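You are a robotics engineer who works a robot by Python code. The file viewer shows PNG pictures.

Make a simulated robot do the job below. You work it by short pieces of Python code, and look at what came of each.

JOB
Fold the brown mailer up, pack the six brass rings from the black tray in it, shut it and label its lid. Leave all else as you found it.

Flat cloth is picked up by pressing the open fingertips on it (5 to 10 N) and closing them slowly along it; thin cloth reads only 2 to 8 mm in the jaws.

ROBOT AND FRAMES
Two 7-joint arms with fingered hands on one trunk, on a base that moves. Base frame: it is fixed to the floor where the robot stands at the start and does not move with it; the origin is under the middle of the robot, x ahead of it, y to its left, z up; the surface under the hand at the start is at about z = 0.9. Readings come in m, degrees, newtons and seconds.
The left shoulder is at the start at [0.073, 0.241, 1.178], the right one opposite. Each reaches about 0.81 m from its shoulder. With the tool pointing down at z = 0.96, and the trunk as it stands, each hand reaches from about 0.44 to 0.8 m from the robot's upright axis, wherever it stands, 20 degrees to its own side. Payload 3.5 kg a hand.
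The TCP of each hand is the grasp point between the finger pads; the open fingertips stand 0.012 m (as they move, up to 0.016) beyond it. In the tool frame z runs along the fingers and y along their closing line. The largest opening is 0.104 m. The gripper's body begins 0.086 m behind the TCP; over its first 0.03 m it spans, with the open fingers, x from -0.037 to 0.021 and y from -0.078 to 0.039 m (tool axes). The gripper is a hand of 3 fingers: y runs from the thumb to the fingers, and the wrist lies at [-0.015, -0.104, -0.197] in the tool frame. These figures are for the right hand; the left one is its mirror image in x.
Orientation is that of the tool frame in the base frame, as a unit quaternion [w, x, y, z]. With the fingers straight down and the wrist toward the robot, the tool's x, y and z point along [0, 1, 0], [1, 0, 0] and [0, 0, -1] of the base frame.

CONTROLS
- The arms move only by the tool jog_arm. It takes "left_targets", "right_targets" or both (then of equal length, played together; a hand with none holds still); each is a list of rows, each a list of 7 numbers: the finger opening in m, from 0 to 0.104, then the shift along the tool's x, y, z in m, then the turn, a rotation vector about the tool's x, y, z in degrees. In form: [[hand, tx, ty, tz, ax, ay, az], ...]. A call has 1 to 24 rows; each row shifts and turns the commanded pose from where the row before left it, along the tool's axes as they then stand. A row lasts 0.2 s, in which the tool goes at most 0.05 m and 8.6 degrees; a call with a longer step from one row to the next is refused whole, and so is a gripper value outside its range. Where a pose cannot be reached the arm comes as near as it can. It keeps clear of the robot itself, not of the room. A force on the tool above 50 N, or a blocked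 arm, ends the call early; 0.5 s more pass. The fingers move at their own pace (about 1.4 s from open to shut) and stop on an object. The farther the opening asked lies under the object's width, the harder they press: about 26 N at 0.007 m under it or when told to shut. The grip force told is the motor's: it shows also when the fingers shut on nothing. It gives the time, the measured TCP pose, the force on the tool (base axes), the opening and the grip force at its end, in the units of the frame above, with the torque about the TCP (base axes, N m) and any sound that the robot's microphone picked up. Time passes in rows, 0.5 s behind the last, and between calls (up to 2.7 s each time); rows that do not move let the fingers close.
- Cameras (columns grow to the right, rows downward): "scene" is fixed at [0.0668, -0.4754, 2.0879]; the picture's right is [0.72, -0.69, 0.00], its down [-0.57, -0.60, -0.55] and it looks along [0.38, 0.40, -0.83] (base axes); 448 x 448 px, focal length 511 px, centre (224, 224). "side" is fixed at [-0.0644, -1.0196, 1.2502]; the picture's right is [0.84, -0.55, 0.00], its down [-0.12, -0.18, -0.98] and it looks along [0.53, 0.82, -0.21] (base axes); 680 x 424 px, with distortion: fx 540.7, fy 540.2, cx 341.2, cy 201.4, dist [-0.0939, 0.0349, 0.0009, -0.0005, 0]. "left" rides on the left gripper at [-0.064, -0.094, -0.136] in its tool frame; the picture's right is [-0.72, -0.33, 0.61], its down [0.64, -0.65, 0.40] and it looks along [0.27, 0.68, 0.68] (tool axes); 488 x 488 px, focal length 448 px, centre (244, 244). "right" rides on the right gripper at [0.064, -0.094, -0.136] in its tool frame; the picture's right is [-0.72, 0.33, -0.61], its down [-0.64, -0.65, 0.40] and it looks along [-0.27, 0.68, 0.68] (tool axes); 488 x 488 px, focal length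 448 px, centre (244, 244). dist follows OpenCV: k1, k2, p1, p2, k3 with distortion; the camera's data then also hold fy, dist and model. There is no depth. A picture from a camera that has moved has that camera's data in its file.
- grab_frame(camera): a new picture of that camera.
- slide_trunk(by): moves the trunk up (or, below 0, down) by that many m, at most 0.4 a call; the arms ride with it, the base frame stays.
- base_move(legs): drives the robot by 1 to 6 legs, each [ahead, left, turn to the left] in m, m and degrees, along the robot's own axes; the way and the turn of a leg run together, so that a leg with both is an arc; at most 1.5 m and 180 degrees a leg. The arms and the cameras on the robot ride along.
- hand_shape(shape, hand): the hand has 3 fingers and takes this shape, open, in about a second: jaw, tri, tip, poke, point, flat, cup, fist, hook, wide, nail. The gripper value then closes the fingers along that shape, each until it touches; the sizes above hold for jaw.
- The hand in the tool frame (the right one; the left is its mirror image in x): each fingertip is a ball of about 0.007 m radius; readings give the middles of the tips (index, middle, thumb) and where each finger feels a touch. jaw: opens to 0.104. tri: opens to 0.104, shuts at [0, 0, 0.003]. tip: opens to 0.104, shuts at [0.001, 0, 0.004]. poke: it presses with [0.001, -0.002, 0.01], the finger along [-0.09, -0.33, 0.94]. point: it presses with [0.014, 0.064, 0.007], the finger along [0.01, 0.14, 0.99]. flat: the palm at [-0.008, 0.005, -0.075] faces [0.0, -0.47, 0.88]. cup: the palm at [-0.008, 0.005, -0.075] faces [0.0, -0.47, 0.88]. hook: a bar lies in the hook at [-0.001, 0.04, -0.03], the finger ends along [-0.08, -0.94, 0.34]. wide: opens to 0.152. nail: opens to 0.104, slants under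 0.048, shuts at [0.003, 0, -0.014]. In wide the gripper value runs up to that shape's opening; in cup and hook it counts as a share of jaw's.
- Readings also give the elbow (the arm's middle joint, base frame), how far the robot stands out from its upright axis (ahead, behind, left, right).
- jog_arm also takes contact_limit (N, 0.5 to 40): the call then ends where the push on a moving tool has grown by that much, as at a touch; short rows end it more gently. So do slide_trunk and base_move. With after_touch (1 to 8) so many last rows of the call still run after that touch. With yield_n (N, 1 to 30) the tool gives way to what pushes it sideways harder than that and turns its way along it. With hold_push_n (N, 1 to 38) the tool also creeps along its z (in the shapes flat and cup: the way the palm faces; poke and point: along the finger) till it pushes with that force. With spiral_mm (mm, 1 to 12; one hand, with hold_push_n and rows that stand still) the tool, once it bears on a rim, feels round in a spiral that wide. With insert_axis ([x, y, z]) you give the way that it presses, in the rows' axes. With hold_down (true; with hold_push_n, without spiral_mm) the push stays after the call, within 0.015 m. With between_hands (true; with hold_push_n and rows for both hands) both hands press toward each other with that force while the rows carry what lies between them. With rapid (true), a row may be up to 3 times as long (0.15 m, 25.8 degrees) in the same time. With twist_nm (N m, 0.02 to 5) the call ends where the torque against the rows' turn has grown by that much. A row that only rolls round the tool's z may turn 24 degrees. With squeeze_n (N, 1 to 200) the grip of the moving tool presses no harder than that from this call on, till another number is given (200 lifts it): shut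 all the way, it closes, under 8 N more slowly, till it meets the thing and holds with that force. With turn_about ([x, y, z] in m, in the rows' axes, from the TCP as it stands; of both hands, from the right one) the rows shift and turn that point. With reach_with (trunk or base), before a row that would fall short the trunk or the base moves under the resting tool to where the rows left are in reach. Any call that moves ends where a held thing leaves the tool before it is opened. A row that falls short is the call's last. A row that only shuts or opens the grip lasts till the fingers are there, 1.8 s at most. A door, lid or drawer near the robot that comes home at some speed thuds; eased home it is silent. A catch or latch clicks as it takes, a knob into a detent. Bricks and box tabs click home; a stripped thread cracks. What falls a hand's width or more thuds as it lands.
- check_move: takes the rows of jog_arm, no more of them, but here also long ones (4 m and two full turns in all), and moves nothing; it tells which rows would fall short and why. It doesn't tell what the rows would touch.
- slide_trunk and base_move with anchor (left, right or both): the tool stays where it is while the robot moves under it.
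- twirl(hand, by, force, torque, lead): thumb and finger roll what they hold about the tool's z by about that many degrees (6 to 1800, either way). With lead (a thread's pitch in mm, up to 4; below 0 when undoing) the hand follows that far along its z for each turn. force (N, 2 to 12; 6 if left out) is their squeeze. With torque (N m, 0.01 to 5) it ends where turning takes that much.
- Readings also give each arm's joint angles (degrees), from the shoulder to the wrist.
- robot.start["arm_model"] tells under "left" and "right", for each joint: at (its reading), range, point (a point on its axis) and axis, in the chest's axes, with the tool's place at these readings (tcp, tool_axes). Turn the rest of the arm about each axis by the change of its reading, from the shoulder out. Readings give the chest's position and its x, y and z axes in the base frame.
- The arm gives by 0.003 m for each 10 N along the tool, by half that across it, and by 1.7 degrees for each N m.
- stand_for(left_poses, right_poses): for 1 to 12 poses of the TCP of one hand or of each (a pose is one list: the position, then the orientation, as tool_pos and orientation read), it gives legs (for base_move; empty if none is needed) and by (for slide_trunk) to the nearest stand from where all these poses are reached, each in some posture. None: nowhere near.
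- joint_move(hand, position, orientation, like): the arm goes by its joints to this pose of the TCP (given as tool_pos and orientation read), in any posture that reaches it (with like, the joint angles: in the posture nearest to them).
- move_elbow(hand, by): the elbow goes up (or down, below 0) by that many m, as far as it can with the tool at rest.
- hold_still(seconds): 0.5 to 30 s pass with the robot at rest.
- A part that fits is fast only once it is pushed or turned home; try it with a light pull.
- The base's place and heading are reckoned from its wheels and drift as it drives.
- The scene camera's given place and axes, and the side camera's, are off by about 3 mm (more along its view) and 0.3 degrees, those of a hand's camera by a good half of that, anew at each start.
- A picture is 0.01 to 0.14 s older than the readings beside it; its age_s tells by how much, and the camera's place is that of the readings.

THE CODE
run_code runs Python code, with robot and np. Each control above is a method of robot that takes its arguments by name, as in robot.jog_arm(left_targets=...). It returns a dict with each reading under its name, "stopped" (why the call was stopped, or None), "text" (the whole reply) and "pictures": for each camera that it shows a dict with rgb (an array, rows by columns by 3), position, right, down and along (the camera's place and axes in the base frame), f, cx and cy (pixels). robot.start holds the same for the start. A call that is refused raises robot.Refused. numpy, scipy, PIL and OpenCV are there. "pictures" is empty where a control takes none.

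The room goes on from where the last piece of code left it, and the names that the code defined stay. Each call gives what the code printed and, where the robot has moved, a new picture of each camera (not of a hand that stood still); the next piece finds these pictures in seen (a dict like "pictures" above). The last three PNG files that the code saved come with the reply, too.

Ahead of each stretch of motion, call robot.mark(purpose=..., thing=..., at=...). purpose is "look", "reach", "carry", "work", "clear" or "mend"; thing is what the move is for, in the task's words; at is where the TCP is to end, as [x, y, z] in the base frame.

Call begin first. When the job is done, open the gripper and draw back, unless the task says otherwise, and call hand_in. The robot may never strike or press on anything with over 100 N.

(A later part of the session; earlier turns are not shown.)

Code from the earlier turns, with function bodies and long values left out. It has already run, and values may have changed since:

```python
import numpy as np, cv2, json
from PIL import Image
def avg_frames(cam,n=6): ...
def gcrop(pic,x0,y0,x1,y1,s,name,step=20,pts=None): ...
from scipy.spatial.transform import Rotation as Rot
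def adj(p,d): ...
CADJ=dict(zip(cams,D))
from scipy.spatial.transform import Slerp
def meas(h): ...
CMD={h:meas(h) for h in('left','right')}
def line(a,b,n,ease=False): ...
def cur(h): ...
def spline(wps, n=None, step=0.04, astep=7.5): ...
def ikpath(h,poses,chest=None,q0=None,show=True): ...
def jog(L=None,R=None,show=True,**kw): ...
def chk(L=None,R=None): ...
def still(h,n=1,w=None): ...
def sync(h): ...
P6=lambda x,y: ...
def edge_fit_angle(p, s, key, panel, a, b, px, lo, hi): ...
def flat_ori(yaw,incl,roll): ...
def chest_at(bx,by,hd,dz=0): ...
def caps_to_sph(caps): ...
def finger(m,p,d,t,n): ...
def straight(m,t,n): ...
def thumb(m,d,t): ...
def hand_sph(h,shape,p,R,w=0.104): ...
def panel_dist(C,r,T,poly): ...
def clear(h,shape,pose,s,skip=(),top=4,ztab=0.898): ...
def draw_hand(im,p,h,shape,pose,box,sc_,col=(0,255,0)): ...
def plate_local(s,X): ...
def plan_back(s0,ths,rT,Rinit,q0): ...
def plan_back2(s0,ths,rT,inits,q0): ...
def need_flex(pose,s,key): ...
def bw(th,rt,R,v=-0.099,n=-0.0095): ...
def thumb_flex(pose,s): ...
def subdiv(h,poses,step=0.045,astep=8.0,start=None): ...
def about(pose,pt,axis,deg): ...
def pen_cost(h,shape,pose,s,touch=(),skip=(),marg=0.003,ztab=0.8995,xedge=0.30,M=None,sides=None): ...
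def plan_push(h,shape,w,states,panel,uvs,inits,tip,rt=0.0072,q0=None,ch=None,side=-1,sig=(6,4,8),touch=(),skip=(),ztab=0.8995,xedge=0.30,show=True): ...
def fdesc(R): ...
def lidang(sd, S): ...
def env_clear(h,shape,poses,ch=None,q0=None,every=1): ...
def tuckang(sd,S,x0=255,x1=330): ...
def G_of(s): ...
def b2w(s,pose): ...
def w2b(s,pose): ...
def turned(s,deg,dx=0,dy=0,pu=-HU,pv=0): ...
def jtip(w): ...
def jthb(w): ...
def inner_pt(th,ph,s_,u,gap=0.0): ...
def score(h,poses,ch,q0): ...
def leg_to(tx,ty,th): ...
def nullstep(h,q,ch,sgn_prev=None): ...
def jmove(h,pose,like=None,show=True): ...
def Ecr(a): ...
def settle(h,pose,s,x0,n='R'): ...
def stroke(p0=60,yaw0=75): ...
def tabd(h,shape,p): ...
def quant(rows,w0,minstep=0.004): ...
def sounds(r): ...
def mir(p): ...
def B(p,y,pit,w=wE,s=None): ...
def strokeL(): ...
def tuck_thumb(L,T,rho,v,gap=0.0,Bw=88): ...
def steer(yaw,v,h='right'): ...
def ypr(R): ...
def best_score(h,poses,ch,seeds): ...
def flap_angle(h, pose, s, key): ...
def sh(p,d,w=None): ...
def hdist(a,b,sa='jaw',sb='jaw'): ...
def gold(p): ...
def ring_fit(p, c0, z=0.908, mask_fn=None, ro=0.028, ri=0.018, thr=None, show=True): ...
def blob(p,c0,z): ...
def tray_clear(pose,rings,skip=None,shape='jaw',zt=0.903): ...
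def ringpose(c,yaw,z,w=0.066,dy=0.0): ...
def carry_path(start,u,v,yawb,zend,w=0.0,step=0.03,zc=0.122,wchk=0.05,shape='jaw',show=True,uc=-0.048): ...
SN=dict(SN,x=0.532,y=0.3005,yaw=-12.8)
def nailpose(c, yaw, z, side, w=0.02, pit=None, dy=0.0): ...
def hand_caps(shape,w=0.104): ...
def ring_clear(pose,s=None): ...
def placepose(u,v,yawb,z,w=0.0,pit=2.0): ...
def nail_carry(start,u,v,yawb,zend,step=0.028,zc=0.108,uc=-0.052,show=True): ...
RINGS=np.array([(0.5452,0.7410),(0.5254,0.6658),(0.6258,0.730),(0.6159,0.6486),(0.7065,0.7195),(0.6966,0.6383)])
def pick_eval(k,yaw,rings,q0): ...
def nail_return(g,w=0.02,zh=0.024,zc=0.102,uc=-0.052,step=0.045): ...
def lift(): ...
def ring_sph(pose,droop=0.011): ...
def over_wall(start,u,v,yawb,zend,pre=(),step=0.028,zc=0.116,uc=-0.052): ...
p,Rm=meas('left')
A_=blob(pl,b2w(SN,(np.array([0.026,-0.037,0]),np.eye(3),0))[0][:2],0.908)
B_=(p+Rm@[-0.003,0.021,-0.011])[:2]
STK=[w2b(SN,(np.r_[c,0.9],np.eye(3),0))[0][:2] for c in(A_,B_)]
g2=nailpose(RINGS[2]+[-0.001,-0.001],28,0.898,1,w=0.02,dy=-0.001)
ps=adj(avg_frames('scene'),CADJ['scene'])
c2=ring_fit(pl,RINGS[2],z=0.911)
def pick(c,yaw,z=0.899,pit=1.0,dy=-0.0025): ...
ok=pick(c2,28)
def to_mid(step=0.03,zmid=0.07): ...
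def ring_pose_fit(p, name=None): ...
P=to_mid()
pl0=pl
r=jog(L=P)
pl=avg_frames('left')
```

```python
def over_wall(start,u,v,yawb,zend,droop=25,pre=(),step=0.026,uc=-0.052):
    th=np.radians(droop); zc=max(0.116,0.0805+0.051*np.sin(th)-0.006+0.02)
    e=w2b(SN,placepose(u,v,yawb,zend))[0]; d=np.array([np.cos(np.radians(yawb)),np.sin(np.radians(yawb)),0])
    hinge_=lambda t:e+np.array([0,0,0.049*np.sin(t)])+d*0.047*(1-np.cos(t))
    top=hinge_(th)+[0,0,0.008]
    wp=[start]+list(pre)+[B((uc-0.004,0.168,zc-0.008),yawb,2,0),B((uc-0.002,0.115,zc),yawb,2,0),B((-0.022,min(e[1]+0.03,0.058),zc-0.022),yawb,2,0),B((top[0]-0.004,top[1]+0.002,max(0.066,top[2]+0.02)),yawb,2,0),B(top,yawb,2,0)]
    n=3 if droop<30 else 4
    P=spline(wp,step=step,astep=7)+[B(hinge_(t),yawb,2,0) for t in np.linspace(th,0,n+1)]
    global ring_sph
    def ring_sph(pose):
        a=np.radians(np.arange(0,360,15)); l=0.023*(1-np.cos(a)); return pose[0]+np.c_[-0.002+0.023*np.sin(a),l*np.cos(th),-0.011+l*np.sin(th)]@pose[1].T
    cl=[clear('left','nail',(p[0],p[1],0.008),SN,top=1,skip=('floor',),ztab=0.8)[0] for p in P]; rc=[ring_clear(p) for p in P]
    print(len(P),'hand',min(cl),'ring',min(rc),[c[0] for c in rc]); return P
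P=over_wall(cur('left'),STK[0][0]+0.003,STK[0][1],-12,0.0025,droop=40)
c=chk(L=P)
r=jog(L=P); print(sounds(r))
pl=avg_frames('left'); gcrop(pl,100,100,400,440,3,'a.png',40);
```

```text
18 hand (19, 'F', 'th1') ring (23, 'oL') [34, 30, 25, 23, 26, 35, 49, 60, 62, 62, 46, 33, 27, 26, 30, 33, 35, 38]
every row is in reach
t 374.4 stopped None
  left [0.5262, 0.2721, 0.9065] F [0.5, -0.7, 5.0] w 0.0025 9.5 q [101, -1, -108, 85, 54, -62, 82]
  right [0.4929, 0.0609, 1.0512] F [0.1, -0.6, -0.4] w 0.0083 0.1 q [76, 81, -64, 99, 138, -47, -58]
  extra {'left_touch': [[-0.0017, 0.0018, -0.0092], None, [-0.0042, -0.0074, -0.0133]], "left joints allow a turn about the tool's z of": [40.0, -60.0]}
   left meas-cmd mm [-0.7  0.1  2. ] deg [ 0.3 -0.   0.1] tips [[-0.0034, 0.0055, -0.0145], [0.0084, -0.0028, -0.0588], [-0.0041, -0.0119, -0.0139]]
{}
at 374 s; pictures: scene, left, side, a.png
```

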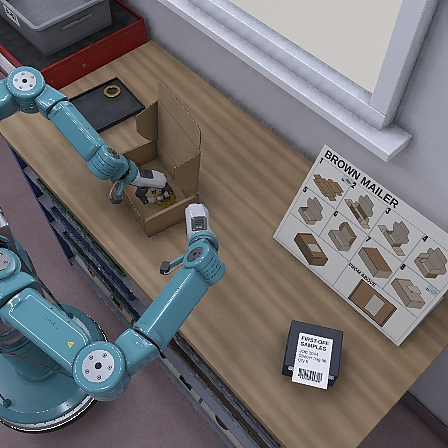

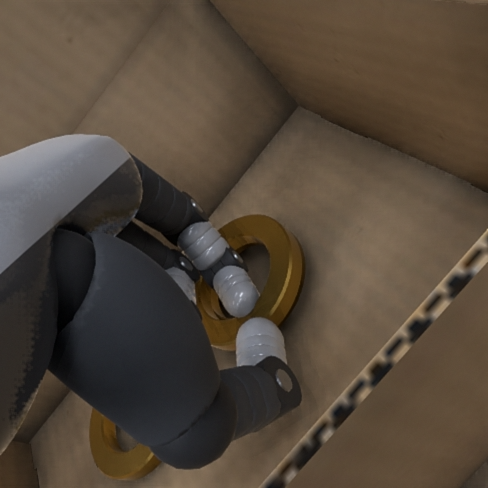

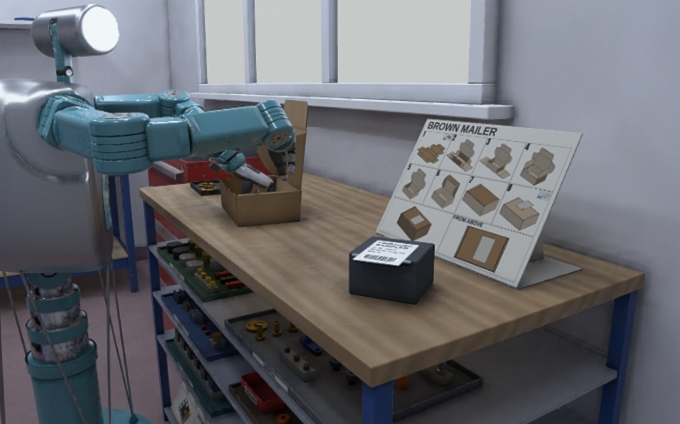

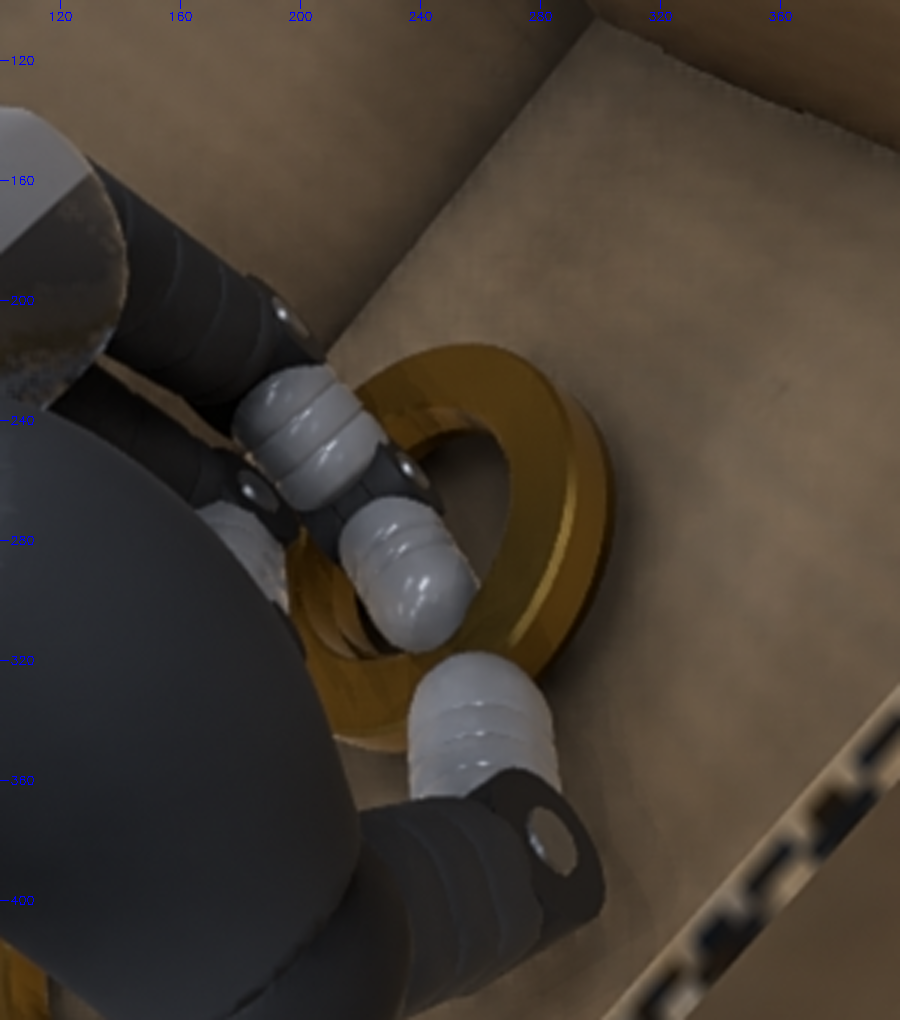

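```python
c4=np.array([0.7072,0.7203])
g4=nailpose(c4,-10,0.898,1,w=0.02,dy=-0.002)
P=nail_return(g4); c=chk(L=P)
robot.mark(purpose='reach',thing='brass ring',at=[float(x) for x in g4[0]])
r=jog(L=P); print(sounds(r))
pl=avg_frames('left'); ps=adj(avg_frames('scene'),CADJ['scene'])
c4=ring_fit(pl,c4,z=0.911)
gcrop(ps,120,150,210,230,9,'a.png');
```

```text
14 hand (16, 'F', 'th1') [16, 26, 26, 28, 28, 33, 59, 94, 135, 168, 178, 170, 157, 128]
every row is in reach
t 379.6 stopped None
  left [0.6856, 0.7274, 0.9212] F [0.3, -0.1, -0.5] w 0.0203 0.1 q [105, 54, -111, 79, 78, -40, 29]
  right [0.4937, 0.0608, 1.051] F [-0.3, -0.9, -0.8] w 0.0083 0.1 q [76, 81, -64, 99, 138, -47, -58]
  extra {"left joints allow a turn about the tool's z of": [60.0, -110.0]}
   left meas-cmd mm [ 1.7  0.8 -0.8] deg [ 0.1  0.3 -0.5] tips [[-0.0024, 0.0172, -0.0143], [0.0088, -0.0045, -0.0475], [-0.0022, -0.018, -0.0145]]
{}
[0.7096 0.7213] rmid 0.0234 n 51 width 0.0096
at 380 s; pictures: scene, left, side, a.png
```

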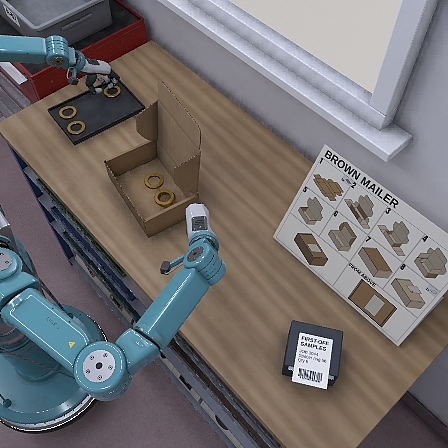

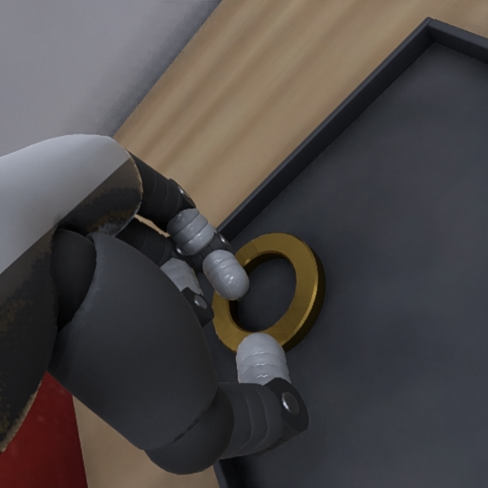

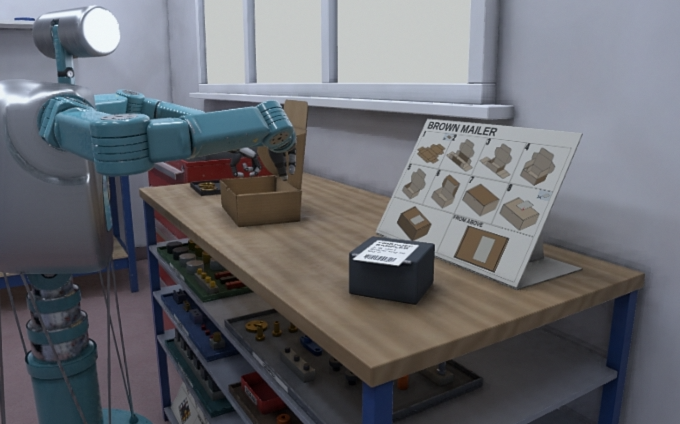

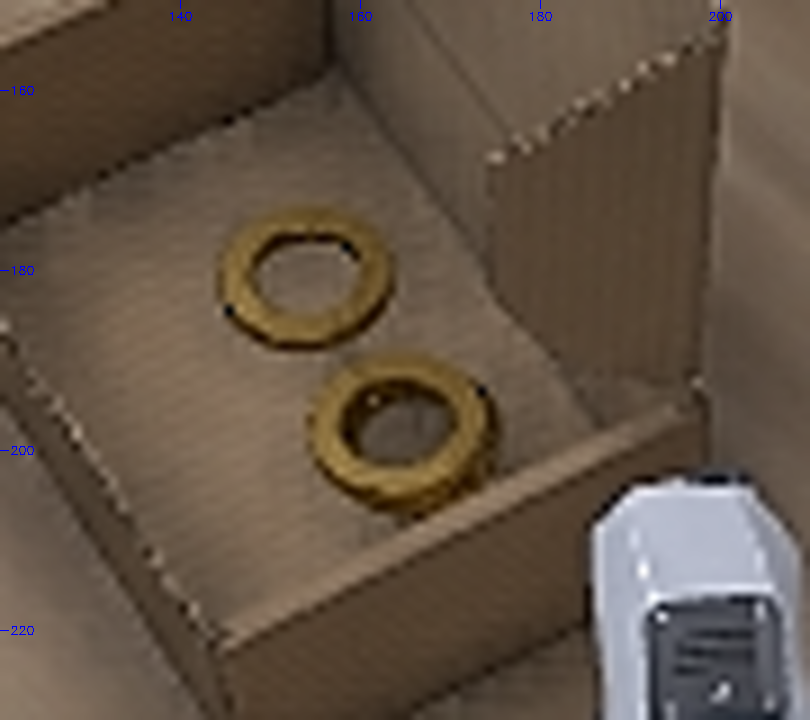

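```python
def pick(c,yaw,z=0.899,pit=2.0,dy=-0.002,sq=8):
    sync('left'); err=(meas('left')[0]-CMD['left'][0])*[0.5,0.5,0]
    g=nailpose(c,yaw,z,1,w=0.02,dy=dy,pit=pit); aim=g[0]; g=(g[0]-err,g[1],g[2])
    r=jog(L=line(cur('left'),g,3),show=False); print('down',r['left_tool_pos'],'aim',np.round(aim,4),r.get('left_touch'),r['stopped'])
    if r['left_wrist_force'][2]>6: print('early contact'); return False
    r=jog(L=still('left',3),hold_push_n=3,show=False); print('pressed',r['left_tool_pos'],r.get('left_touch'),r['left_mean force'])
    if r['left_tool_pos'][2]>0.9003: print('not down'); return False
    r=jog(L=still('left',7,w=0.0),hold_push_n=3,squeeze_n=sq,show=False); print('shut',r['left_tool_pos'],r['left_gripper_width'],r['left_finger_force'],r.get('left_touch'),r['left_fingertips'])
    t=r.get('left_touch') or [None]*3
    return r['left_finger_force']>4.5 and t[0] is not None and t[2] is not None
def lift():
    sync('left'); p0,R0=CMD['left']
    r=jog(L=[(p0+[0,0,dz],R0,0.0) for dz in(0.004,0.011,0.019,0.028,0.038,0.048)],show=False); print('lift',r['left_tool_pos'],r['left_gripper_width'],r['left_finger_force'],r.get('left_touch'),r['left_fingertips'],r['stopped'])
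    pl=avg_frames('left'); gcrop(pl,150,190,350,440,3,'a.png',40); return pl
ok=pick((0.7087,0.721),-10)
if ok:
    robot.mark(purpose='carry',thing='brass ring',at=[float(x) for x in placepose(*STK[1],-12,0.002)[0]])
    pl=lift()
```

```text
down [0.6843, 0.7278, 0.8998] aim [0.6854 0.7273 0.899 ] [None, None, [-0.0012, -0.0194, -0.0069]] None
pressed [0.6841, 0.7276, 0.8995] [None, None, [-0.0006, -0.0189, -0.0077]] [-0.82, -0.06, 2.39]
shut [0.6846, 0.7269, 0.8989] 0.0054 7.8 [[-0.0023, 0.0037, -0.0086], None, [-0.0028, -0.0068, -0.0142]] [[-0.0042, 0.0079, -0.0141], [0.0087, -0.0032, -0.0564], [-0.0026, -0.0119, -0.0164]]
lift [0.6855, 0.7269, 0.944] 0.0055 8.7 [[-0.0026, 0.0024, -0.0115], None, [-0.0028, -0.0061, -0.0103]] [[-0.0042, 0.0079, -0.0141], [0.0088, -0.0032, -0.0577], [-0.0026, -0.0119, -0.0164]] None
at 386 s; pictures: scene, left, side, a.png
```

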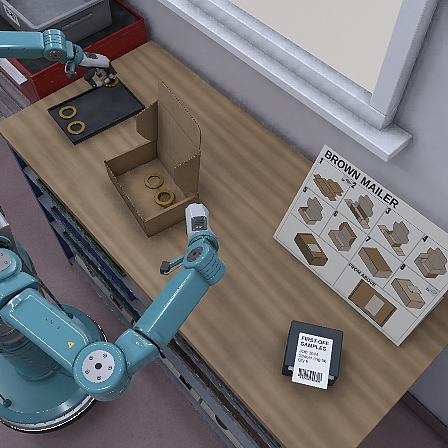

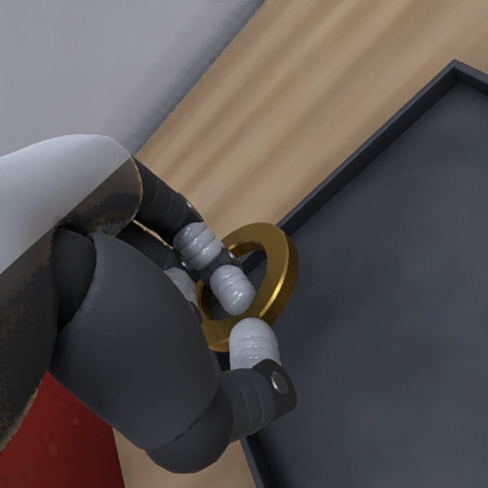

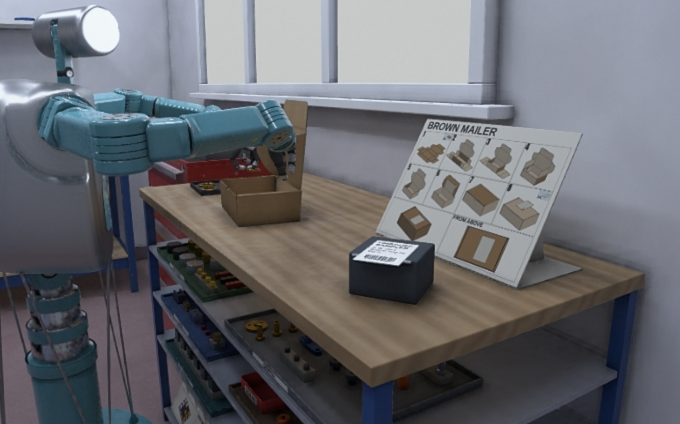

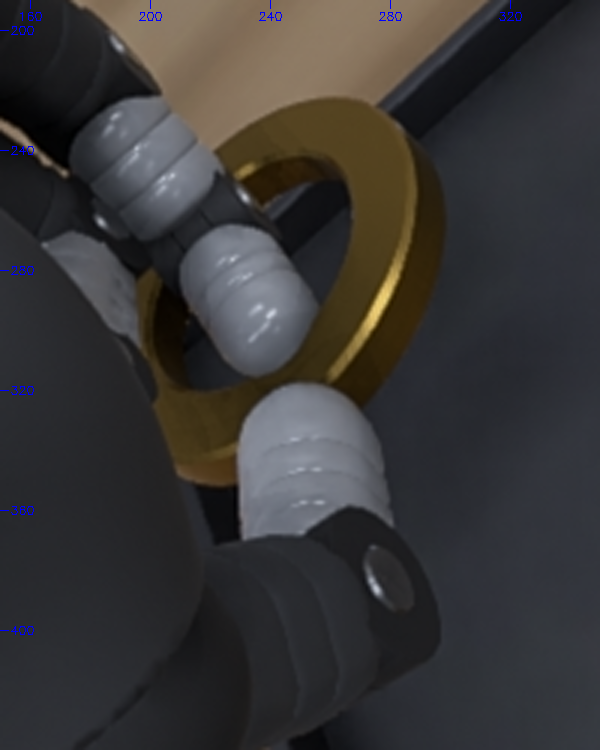

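```python
def carry(u,v,zend,droop=20,step=0.031):
    c0=cur('left'); mid=B((-0.045,0.21,0.074),-12,2,0.0); sl=Slerp([0,1],Rot.from_matrix([c0[1],mid[1]]))
    pre=[(0.5*(c0[0]+mid[0])+[0,0,0.002],sl(0.5).as_matrix(),0.0),mid]
    return subdiv('left',over_wall(c0,u,v,-12,zend,droop=droop,pre=pre,step=step),step=0.0495,astep=8.55)
P=carry(STK[1][0]+0.003,STK[1][1],0.003); print(len(P)); c=chk(L=P)
r=jog(L=P); print(sounds(r))
pl=avg_frames('left'); gcrop(pl,100,60,460,440,2.5,'a.png',0);
```

```text
21 hand (22, 'F', 'th1') ring (23, 'B') [270, 241, 212, 184, 155, 125, 95, 67, 42, 29, 25, 27, 29, 35, 43, 29, 24, 23, 24, 25, 25]
21
every row is in reach
t 390.0 stopped None
  left [0.5464, 0.3416, 0.9048] F [0.1, -1.3, 3.5] w 0.0048 8.0 q [101, 12, -107, 94, 51, -60, 80]
  right [0.493, 0.0608, 1.0511] F [-0.3, -0.3, 0.3] w 0.0083 0.1 q [76, 81, -64, 99, 138, -47, -58]
  extra {'left_touch': [[-0.0001, 0.0019, -0.0091], None, [-0.001, -0.0074, -0.0116]], "left joints allow a turn about the tool's z of": [40.0, -90.0]}
   left meas-cmd mm [-0.1  0.  -0.2] deg [0.1 0.1 0.1] tips [[-0.0036, 0.0077, -0.014], [0.0089, -0.0025, -0.0592], [-0.0016, -0.012, -0.0151]]
{}
at 390 s; pictures: scene, left, side, a.png
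```

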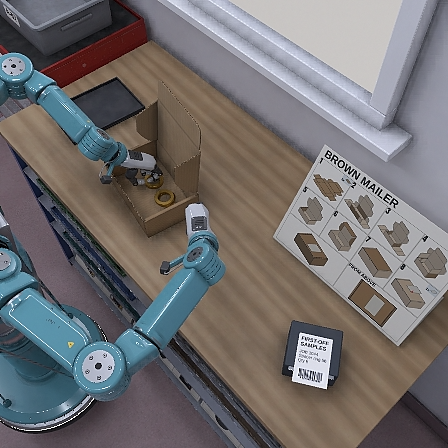

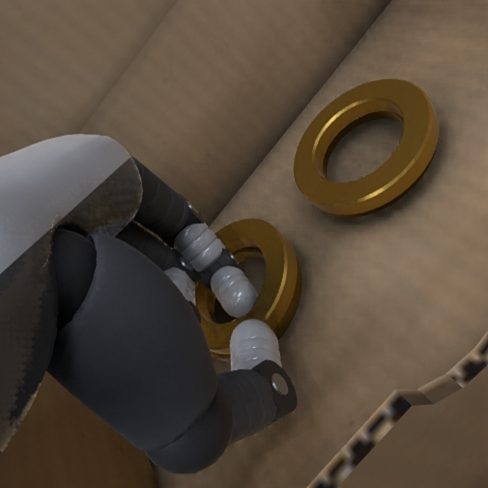

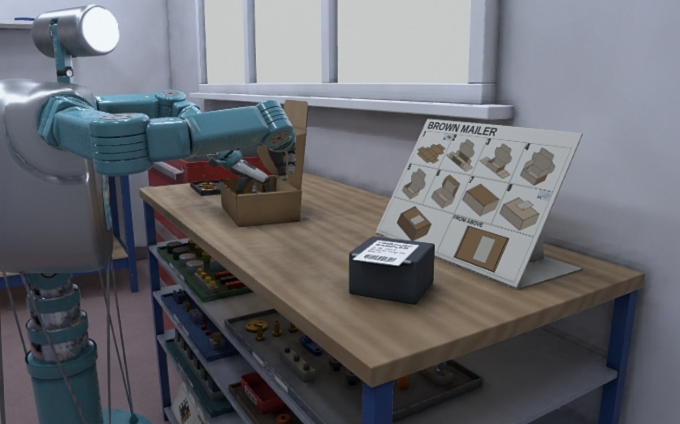

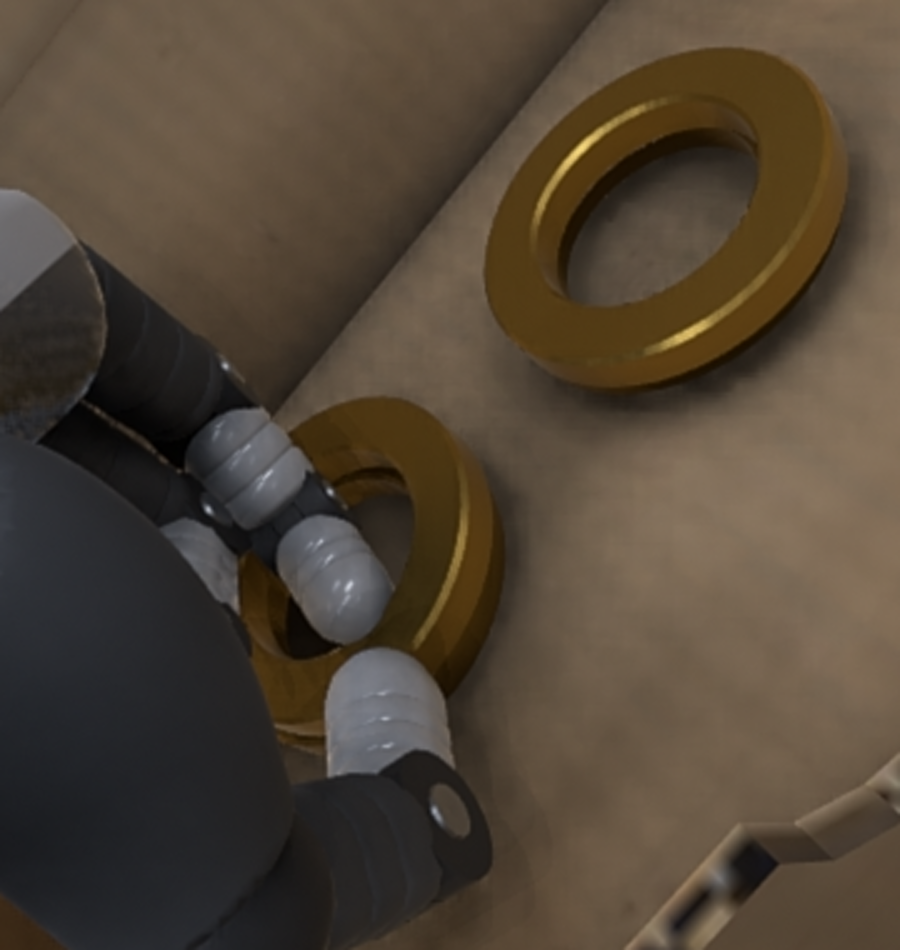

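```python
p,Rm=meas('left')
A_=blob(pl,b2w(SN,(np.array([0.024,-0.036,0]),np.eye(3),0))[0][:2],0.914); B_=(p+Rm@[-0.003,0.021,-0.011])[:2]
STK2=[w2b(SN,(np.r_[c,0.9],np.eye(3),0))[0][:2] for c in(A_,B_)]; print(STK2)
c1_=np.array([0.5250,0.6655])
for yw_ in(-130,-134,-138,-142):
    print(yw_,tray_clear(nailpose(c1_,yw_,0.898,1,w=0.02,dy=-0.002),[RINGS[0]],None,'nail',0.9055))
g1=nailpose(c1_,-137,0.898,1,w=0.02,dy=-0.002)
P=nail_return(g1); c=chk(L=P+line(P[-1],g1,1))
o=ikpath('left',P[::3]+[g1])
```

```text
[array([ 0.0201, -0.037 ]), array([0.0245, 0.036 ])]
-130 [(21, 'i2'), (-3, 'th2')]
-134 [(20, 'i2'), (1, 'th2')]
-138 [(20, 'i2'), (6, 'th2')]
-142 [(19, 'i2'), (10, 'th2')]
17 hand (20, 'F', 'th1') [20, 26, 28, 29, 33, 39, 47, 57, 70, 83, 96, 110, 125, 142, 161, 157, 128]
every row is in reach
[0.546 0.342 0.905] err 0.000 m 37 [ 93  14 -97  95  46 -67  73] [0.41 0.68 1.14]
[0.512 0.397 1.001] err 0.000 m 31 [101  27 -89 113  58 -74  67] [0.4  0.74 1.19]
[0.507 0.483 1.   ] err 0.000 m 26 [ 96  47 -83 118  73 -60  29] [0.35 0.84 1.17]
[0.516 0.536 0.99 ] err 0.000 m 37 [ 89  53 -76 107  98 -61 -19] [0.33 0.87 1.15]
[0.526 0.587 0.98 ] err 0.000 m 37 [ 84  51 -68  91 113 -78 -56] [0.33 0.86 1.13]
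[0.537 0.639 0.961] err 0.000 m 19 [ 86  46 -72  72 118 -96 -88] [0.35 0.84 1.13]
[0.544 0.68  0.898] err 0.000 m 12 [  85   41  -79   56  115 -103 -114] [0.37 0.81 1.12]
at 390 s; pictures: scene, side
```

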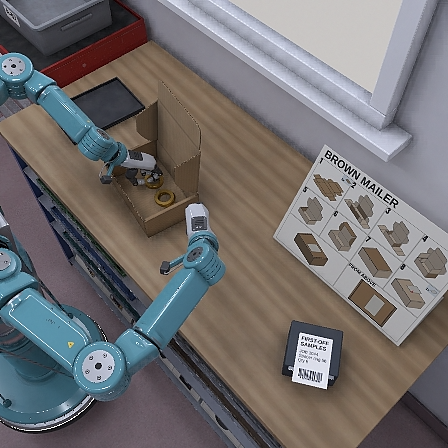

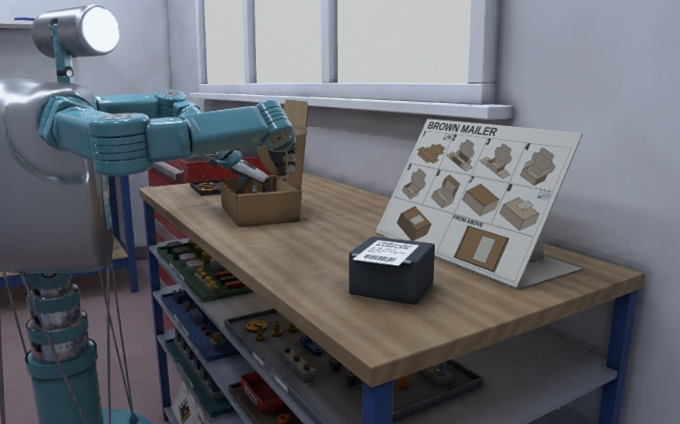

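```python
g1=nailpose(c1_,-139,0.898,1,w=0.02,dy=-0.002)
P=nail_return(g1)
robot.mark(purpose='reach',thing='brass ring',at=[float(x) for x in g1[0]])
r=jog(L=P); print(sounds(r))
pl=avg_frames('left'); ps=adj(avg_frames('scene'),CADJ['scene'])
for z in(0.911,0.913): ring_fit(pl,c1_,z=z)
ring_fit(pl,RINGS[0],z=0.911)
gcrop(ps,120,150,210,230,9,'a.png');
```

```text
18 hand (19, 'F', 'th1') [19, 26, 27, 28, 32, 38, 44, 52, 64, 76, 88, 100, 114, 129, 145, 163, 157, 128]
t 395.3 stopped None
  left [0.5414, 0.6768, 0.9235] F [0.1, 0.8, -0.1] w 0.0206 0.0 q [93, 41, -92, 57, 124, -101, -116]
  right [0.4933, 0.0608, 1.051] F [0.6, 0.8, 0.7] w 0.0083 0.1 q [77, 81, -66, 99, 138, -47, -59]
  extra {"left joints allow a turn about the tool's z of": [70.0, -260.0]}
   left meas-cmd mm [-3.2 -2.8  1.5] deg [0.1 0.  0.1] tips [[-0.0031, 0.0179, -0.0141], [0.0086, -0.0044, -0.0488], [-0.0025, -0.0183, -0.0146]]
{}
[0.5227 0.6651] rmid 0.0233 n 51 width 0.0092
[0.5235 0.6669] rmid 0.0229 n 51 width 0.0090
[0.5422 0.7404] rmid 0.0232 n 42 width 0.0093
at 395 s; pictures: scene, left, side, a.png
```

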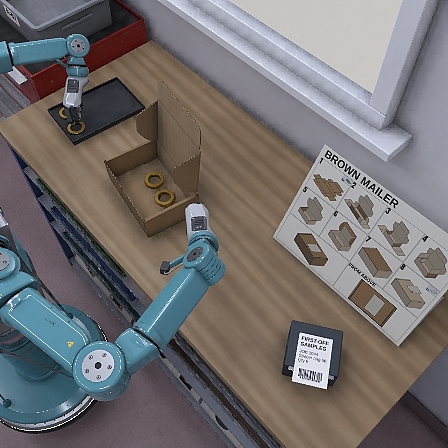

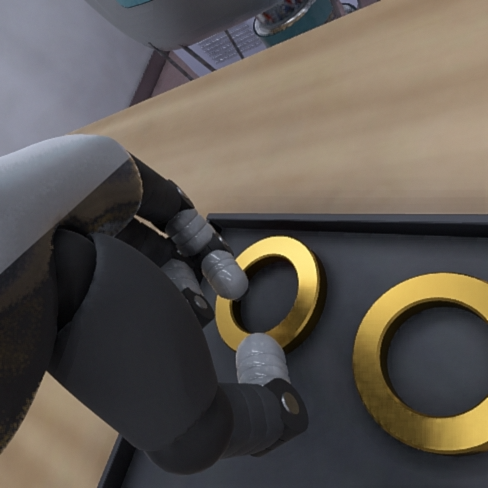

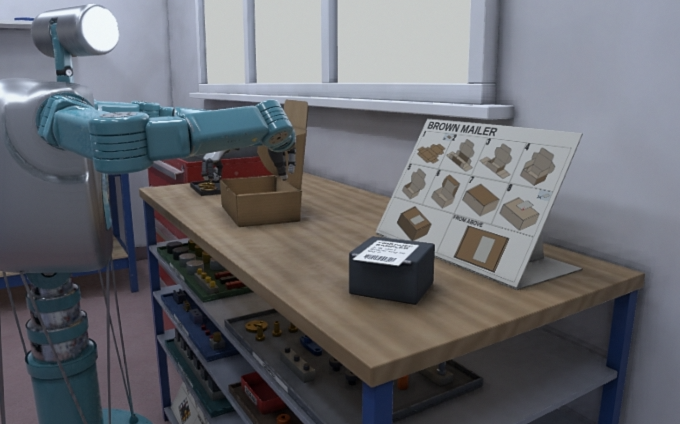

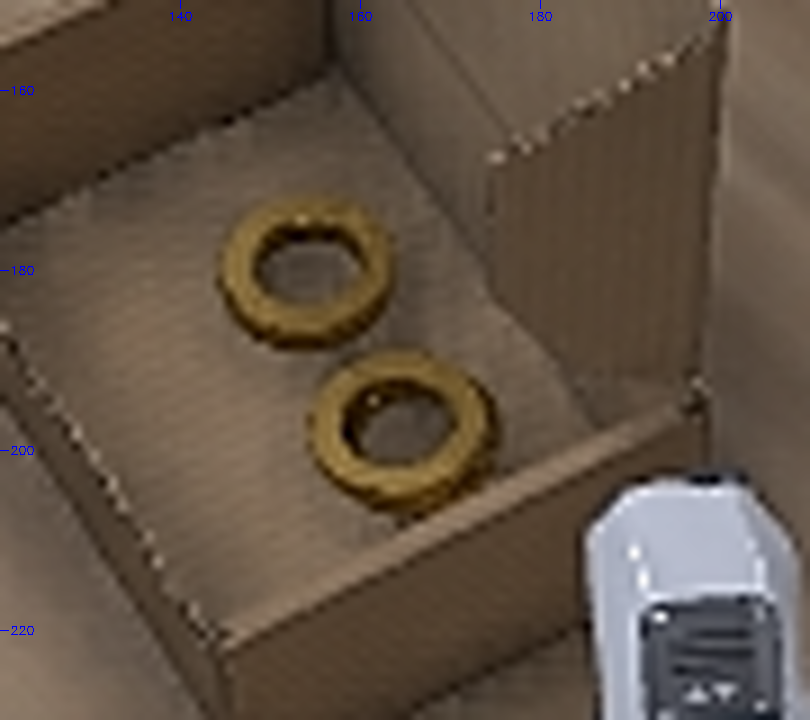

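```python
ok=pick((0.5231,0.666),-139)
if ok:
    robot.mark(purpose='carry',thing='brass ring',at=[float(x) for x in placepose(*STK[0],-12,0.009)[0]])
    pl=lift()
```

```text
down [0.5433, 0.6801, 0.9003] aim [0.5427 0.6801 0.899 ] None None
pressed [0.5426, 0.6815, 0.8994] [None, None, [0.0002, -0.0194, -0.008]] [0.34, 0.07, 1.63]
shut [0.5432, 0.6803, 0.898] 0.006 7.7 [[-0.0028, 0.005, -0.01], None, [-0.0032, -0.0066, -0.014]] [[-0.0044, 0.0081, -0.0136], [0.0092, -0.0039, -0.0548], [-0.0029, -0.0127, -0.0162]]
lift [0.5442, 0.6809, 0.9442] 0.0043 7.6 [[-0.003, 0.0028, -0.0124], None, [-0.0033, -0.0062, -0.0101]] [[-0.0035, 0.0075, -0.0128], [0.0089, -0.0033, -0.059], [-0.0029, -0.0127, -0.0162]] None
at 401 s; pictures: scene, left, side, a.png
```

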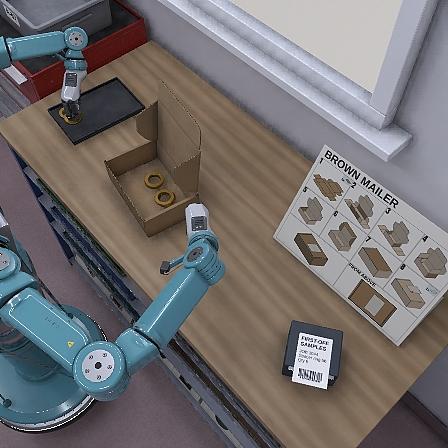

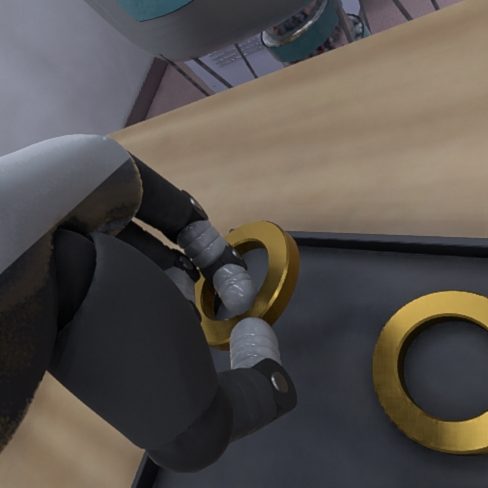

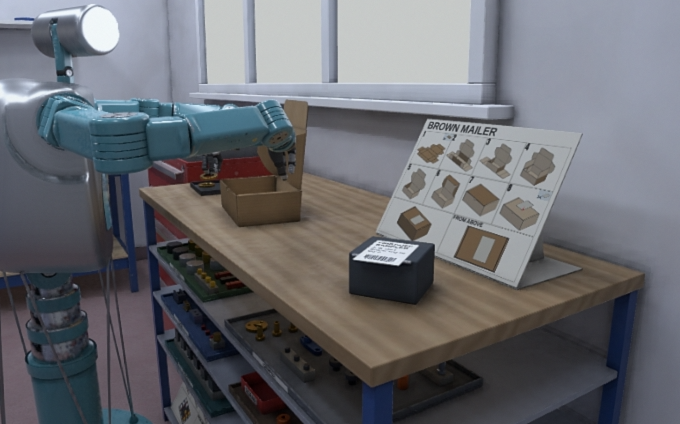

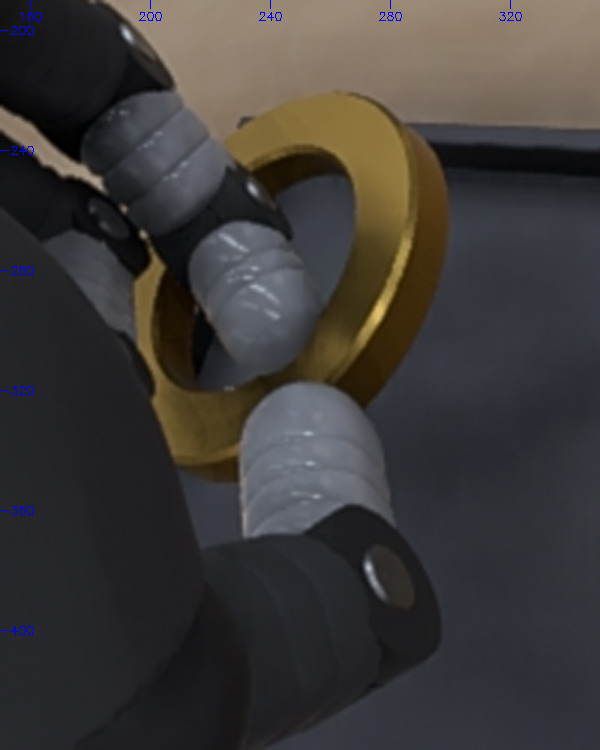

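```python
def carry2(u,v,zend,droop=15,step=0.031,yawb=-12,uc=-0.052):
    th=np.radians(droop); zc=0.114; c0=cur('left'); b0=w2b(SN,c0)[0]; y0=ypr(c0[1])[0]-SN['yaw']
    e=w2b(SN,placepose(u,v,yawb,zend))[0]; d=np.array([np.cos(np.radians(yawb)),np.sin(np.radians(yawb)),0])
    hinge_=lambda t:e+np.array([0,0,0.049*np.sin(t)])+d*0.047*(1-np.cos(t)); top=hinge_(th)+[0,0,0.008]
    Y=lambda f:yawb+f*(y0-yawb)
    wp=[c0,B((0.5*(b0[0]-0.05),0.5*(b0[1]+0.21),0.06),Y(0.62),2,0),B((-0.052,0.21,0.082),Y(0.28),2,0),B((uc-0.004,0.168,zc-0.008),Y(0.15),2,0),B((uc-0.002,0.115,zc),Y(0.04),2,0),
        B((-0.022,min(e[1]+0.03,0.058),zc-0.02),yawb,2,0),B((top[0]-0.004,top[1]+0.002,0.066),yawb,2,0),B(top,yawb,2,0)]
    P=spline(wp,step=step,astep=8.0)+[B(hinge_(t),yawb,2,0) for t in np.linspace(th,0,3)]
    P=subdiv('left',P,step=0.0495,astep=8.55)
    cl=[clear('left','nail',(p[0],p[1],0.008),SN,top=1,skip=('floor',),ztab=0.8)[0] for p in P]; rc=[ring_clear(p) for p in P]
    print(len(P),'hand',min(cl),'ring',min(rc),[c[0] for c in rc]); return P
P=carry2(STK2[1][0]+0.004,STK2[1][1],0.0095); 
if len(P)<=24:
    c=chk(L=P)
    if 'every row' in c['text']:
        robot.mark(purpose='carry',thing='brass ring',at=[float(x) for x in P[-1][0]])
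        r=jog(L=P); print(sounds(r))
        pl=avg_frames('left'); gcrop(pl,100,60,460,440,2.5,'a.png',0)
```

```text
22 hand (22, 'F', 'th1') ring (21, 'oL') [190, 174, 158, 143, 127, 112, 97, 82, 67, 51, 34, 23, 21, 25, 28, 34, 42, 31, 25, 25, 26, 25]
every row is in reach
t 406.1 stopped None
  left [0.5457, 0.3414, 0.9145] F [1.6, 0.1, 4.9] w 0.0046 8.0 q [104, 12, -109, 96, 52, -59, 81]
  right [0.4917, 0.062, 1.0519] F [-0.4, -0.2, -0.6] w 0.0083 0.1 q [78, 81, -67, 99, 138, -47, -59]
  extra {'left_touch': [[-0.0022, 0.0017, -0.0081], None, [-0.0015, -0.0073, -0.0097]], "left joints allow a turn about the tool's z of": [40.0, -100.0]}
   left meas-cmd mm [-0.6 -0.1  3. ] deg [-0.1 -0.6 -0.5] tips [[-0.0036, 0.0079, -0.014], [0.0089, -0.0033, -0.059], [-0.0033, -0.0117, -0.0152]]
{}
at 406 s; pictures: scene, left, side, a.png
```

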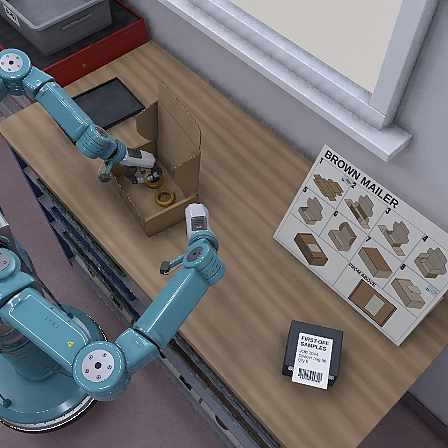

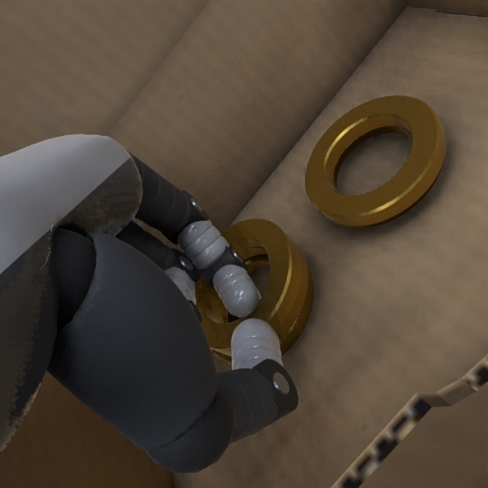

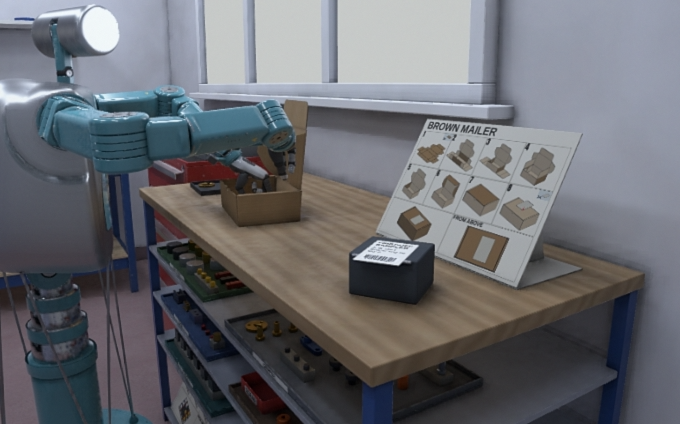

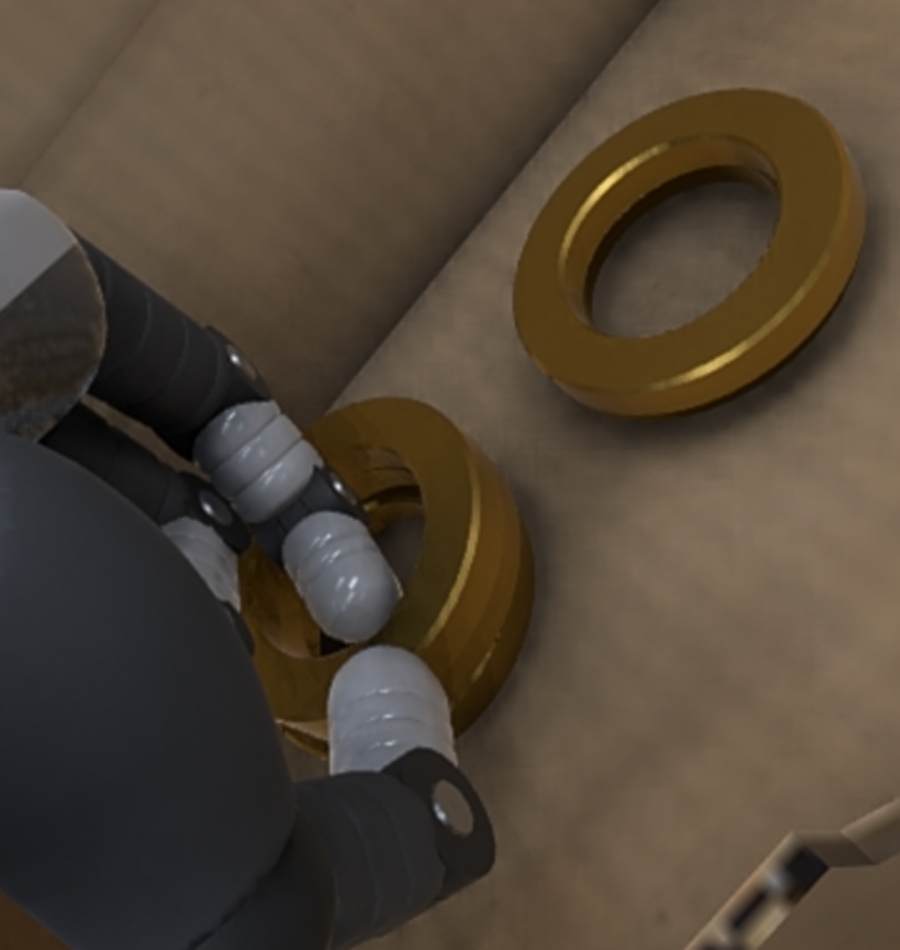

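```python
c0_=np.array([0.5435,0.7408])
for yw_ in(56,60,64): print(yw_,tray_clear(nailpose(c0_,yw_,0.898,1,w=0.02,dy=-0.002),[],None,'nail',0.9055))
g0=nailpose(c0_,61,0.898,1,w=0.02,dy=-0.002)
P=nail_return(g0); c=chk(L=P+line(P[-1],g0,1))
if 'every row' in c['text']:
    robot.mark(purpose='reach',thing='brass ring',at=[float(x) for x in g0[0]])
    r=jog(L=P); print(sounds(r))
    pl=avg_frames('left'); ps=adj(avg_frames('scene'),CADJ['scene'])
    for z in(0.911,0.913): ring_fit(pl,c0_,z=z)
    gcrop(ps,120,150,210,230,9,'a.png')
```

```text
56 [(3, 'th2')]
60 [(7, 'th2')]
64 [(12, 'th2')]
14 hand (22, 'F', 'th1') [22, 26, 25, 29, 40, 54, 70, 90, 111, 129, 133, 143, 156, 128]
every row is in reach
t 411.0 stopped None
  left [0.5308, 0.7192, 0.9231] F [-0.7, -0.6, -0.7] w 0.0202 0.0 q [111, 52, -116, 115, 60, -97, 131]
  right [0.4925, 0.0603, 1.0507] F [0.6, -0.4, -0.1] w 0.0083 0.0 q [77, 81, -66, 99, 138, -47, -58]
  extra {"left joints allow a turn about the tool's z of": [270.0, -60.0]}
   left meas-cmd mm [ 0.9 -1.7  1.1] deg [-0.  -0.1 -0.1] tips [[-0.0014, 0.0173, -0.0131], [0.009, -0.0042, -0.0479], [-0.0028, -0.0185, -0.0148]]
{}
[0.5434 0.7411] rmid 0.0234 n 45 width 0.0090
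[0.5434 0.7392] rmid 0.0230 n 45 width 0.0088
at 411 s; pictures: scene, left, side, a.png
```

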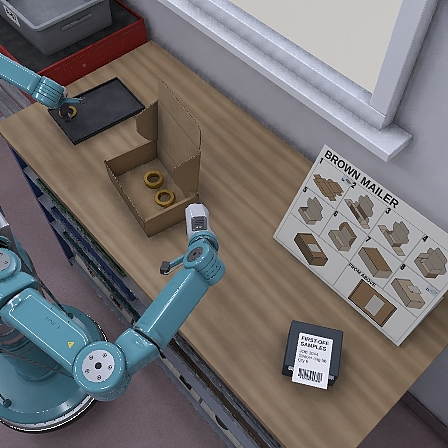

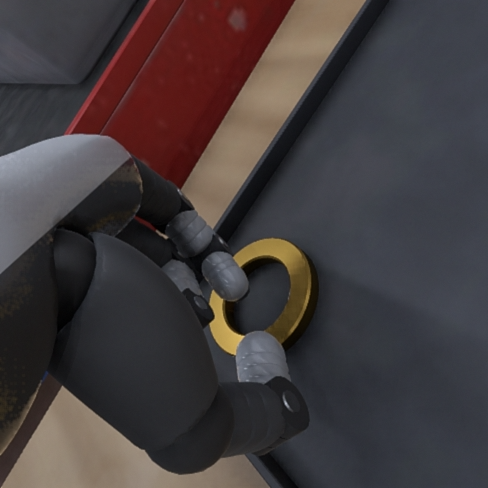

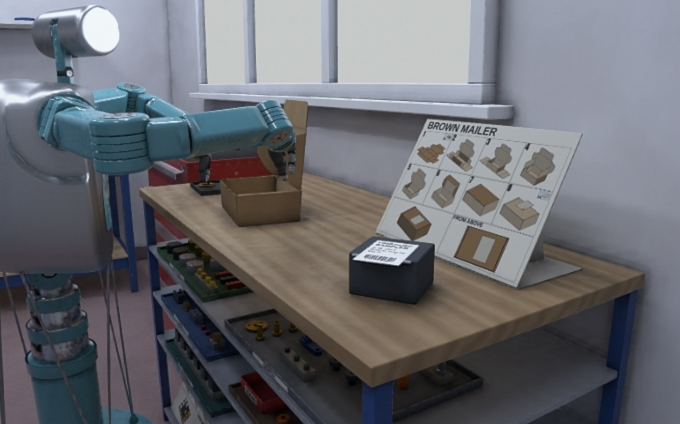

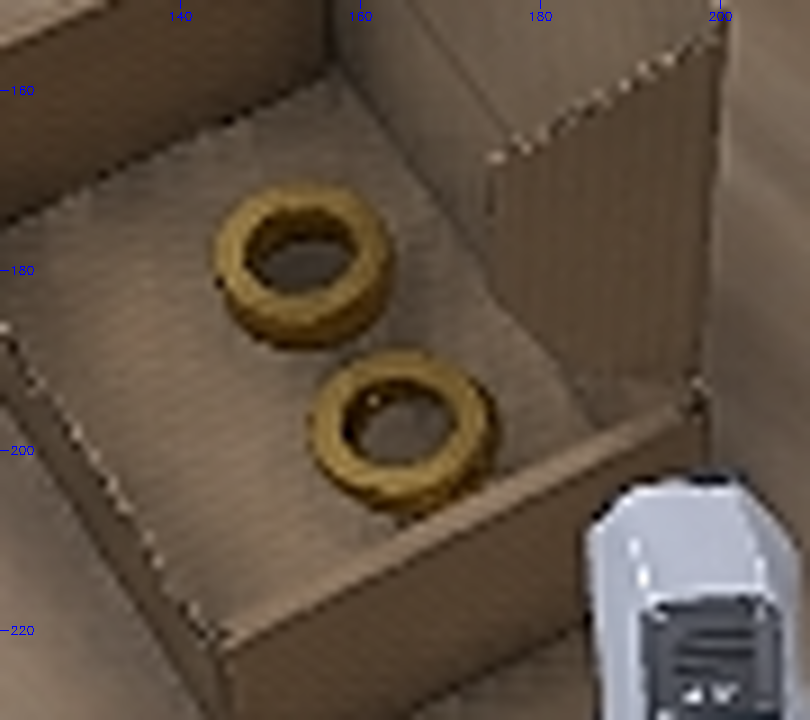

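```python
ok=pick((0.5434,0.7402),61)
if ok:
    robot.mark(purpose='carry',thing='brass ring',at=[float(x) for x in placepose(*STK2[0],-12,0.0115)[0]])
    pl=lift()
```

```text
down [0.5303, 0.7207, 0.8974] aim [0.5298 0.7203 0.899 ] [[-0.0067, 0.0135, -0.0063], None, [0.0006, -0.0191, -0.0084]] None
pressed [0.5306, 0.7203, 0.8977] [None, None, [-0.0009, -0.0179, -0.007]] [0.3, 0.02, 3.72]
shut [0.5301, 0.7205, 0.897] 0.0056 8.1 [[-0.0038, 0.004, -0.0102], None, [-0.0017, -0.0089, -0.0115]] [[-0.0043, 0.0075, -0.0134], [0.008, -0.0036, -0.0543], [-0.0033, -0.0125, -0.0163]]
lift [0.5316, 0.7199, 0.9465] 0.0051 8.6 [[-0.0051, 0.0028, -0.0131], None, [-0.0015, -0.0062, -0.0108]] [[-0.0043, 0.0075, -0.0134], [0.0073, -0.0031, -0.0579], [-0.0016, -0.0121, -0.017]] None
at 417 s; pictures: scene, left, side, a.png
```

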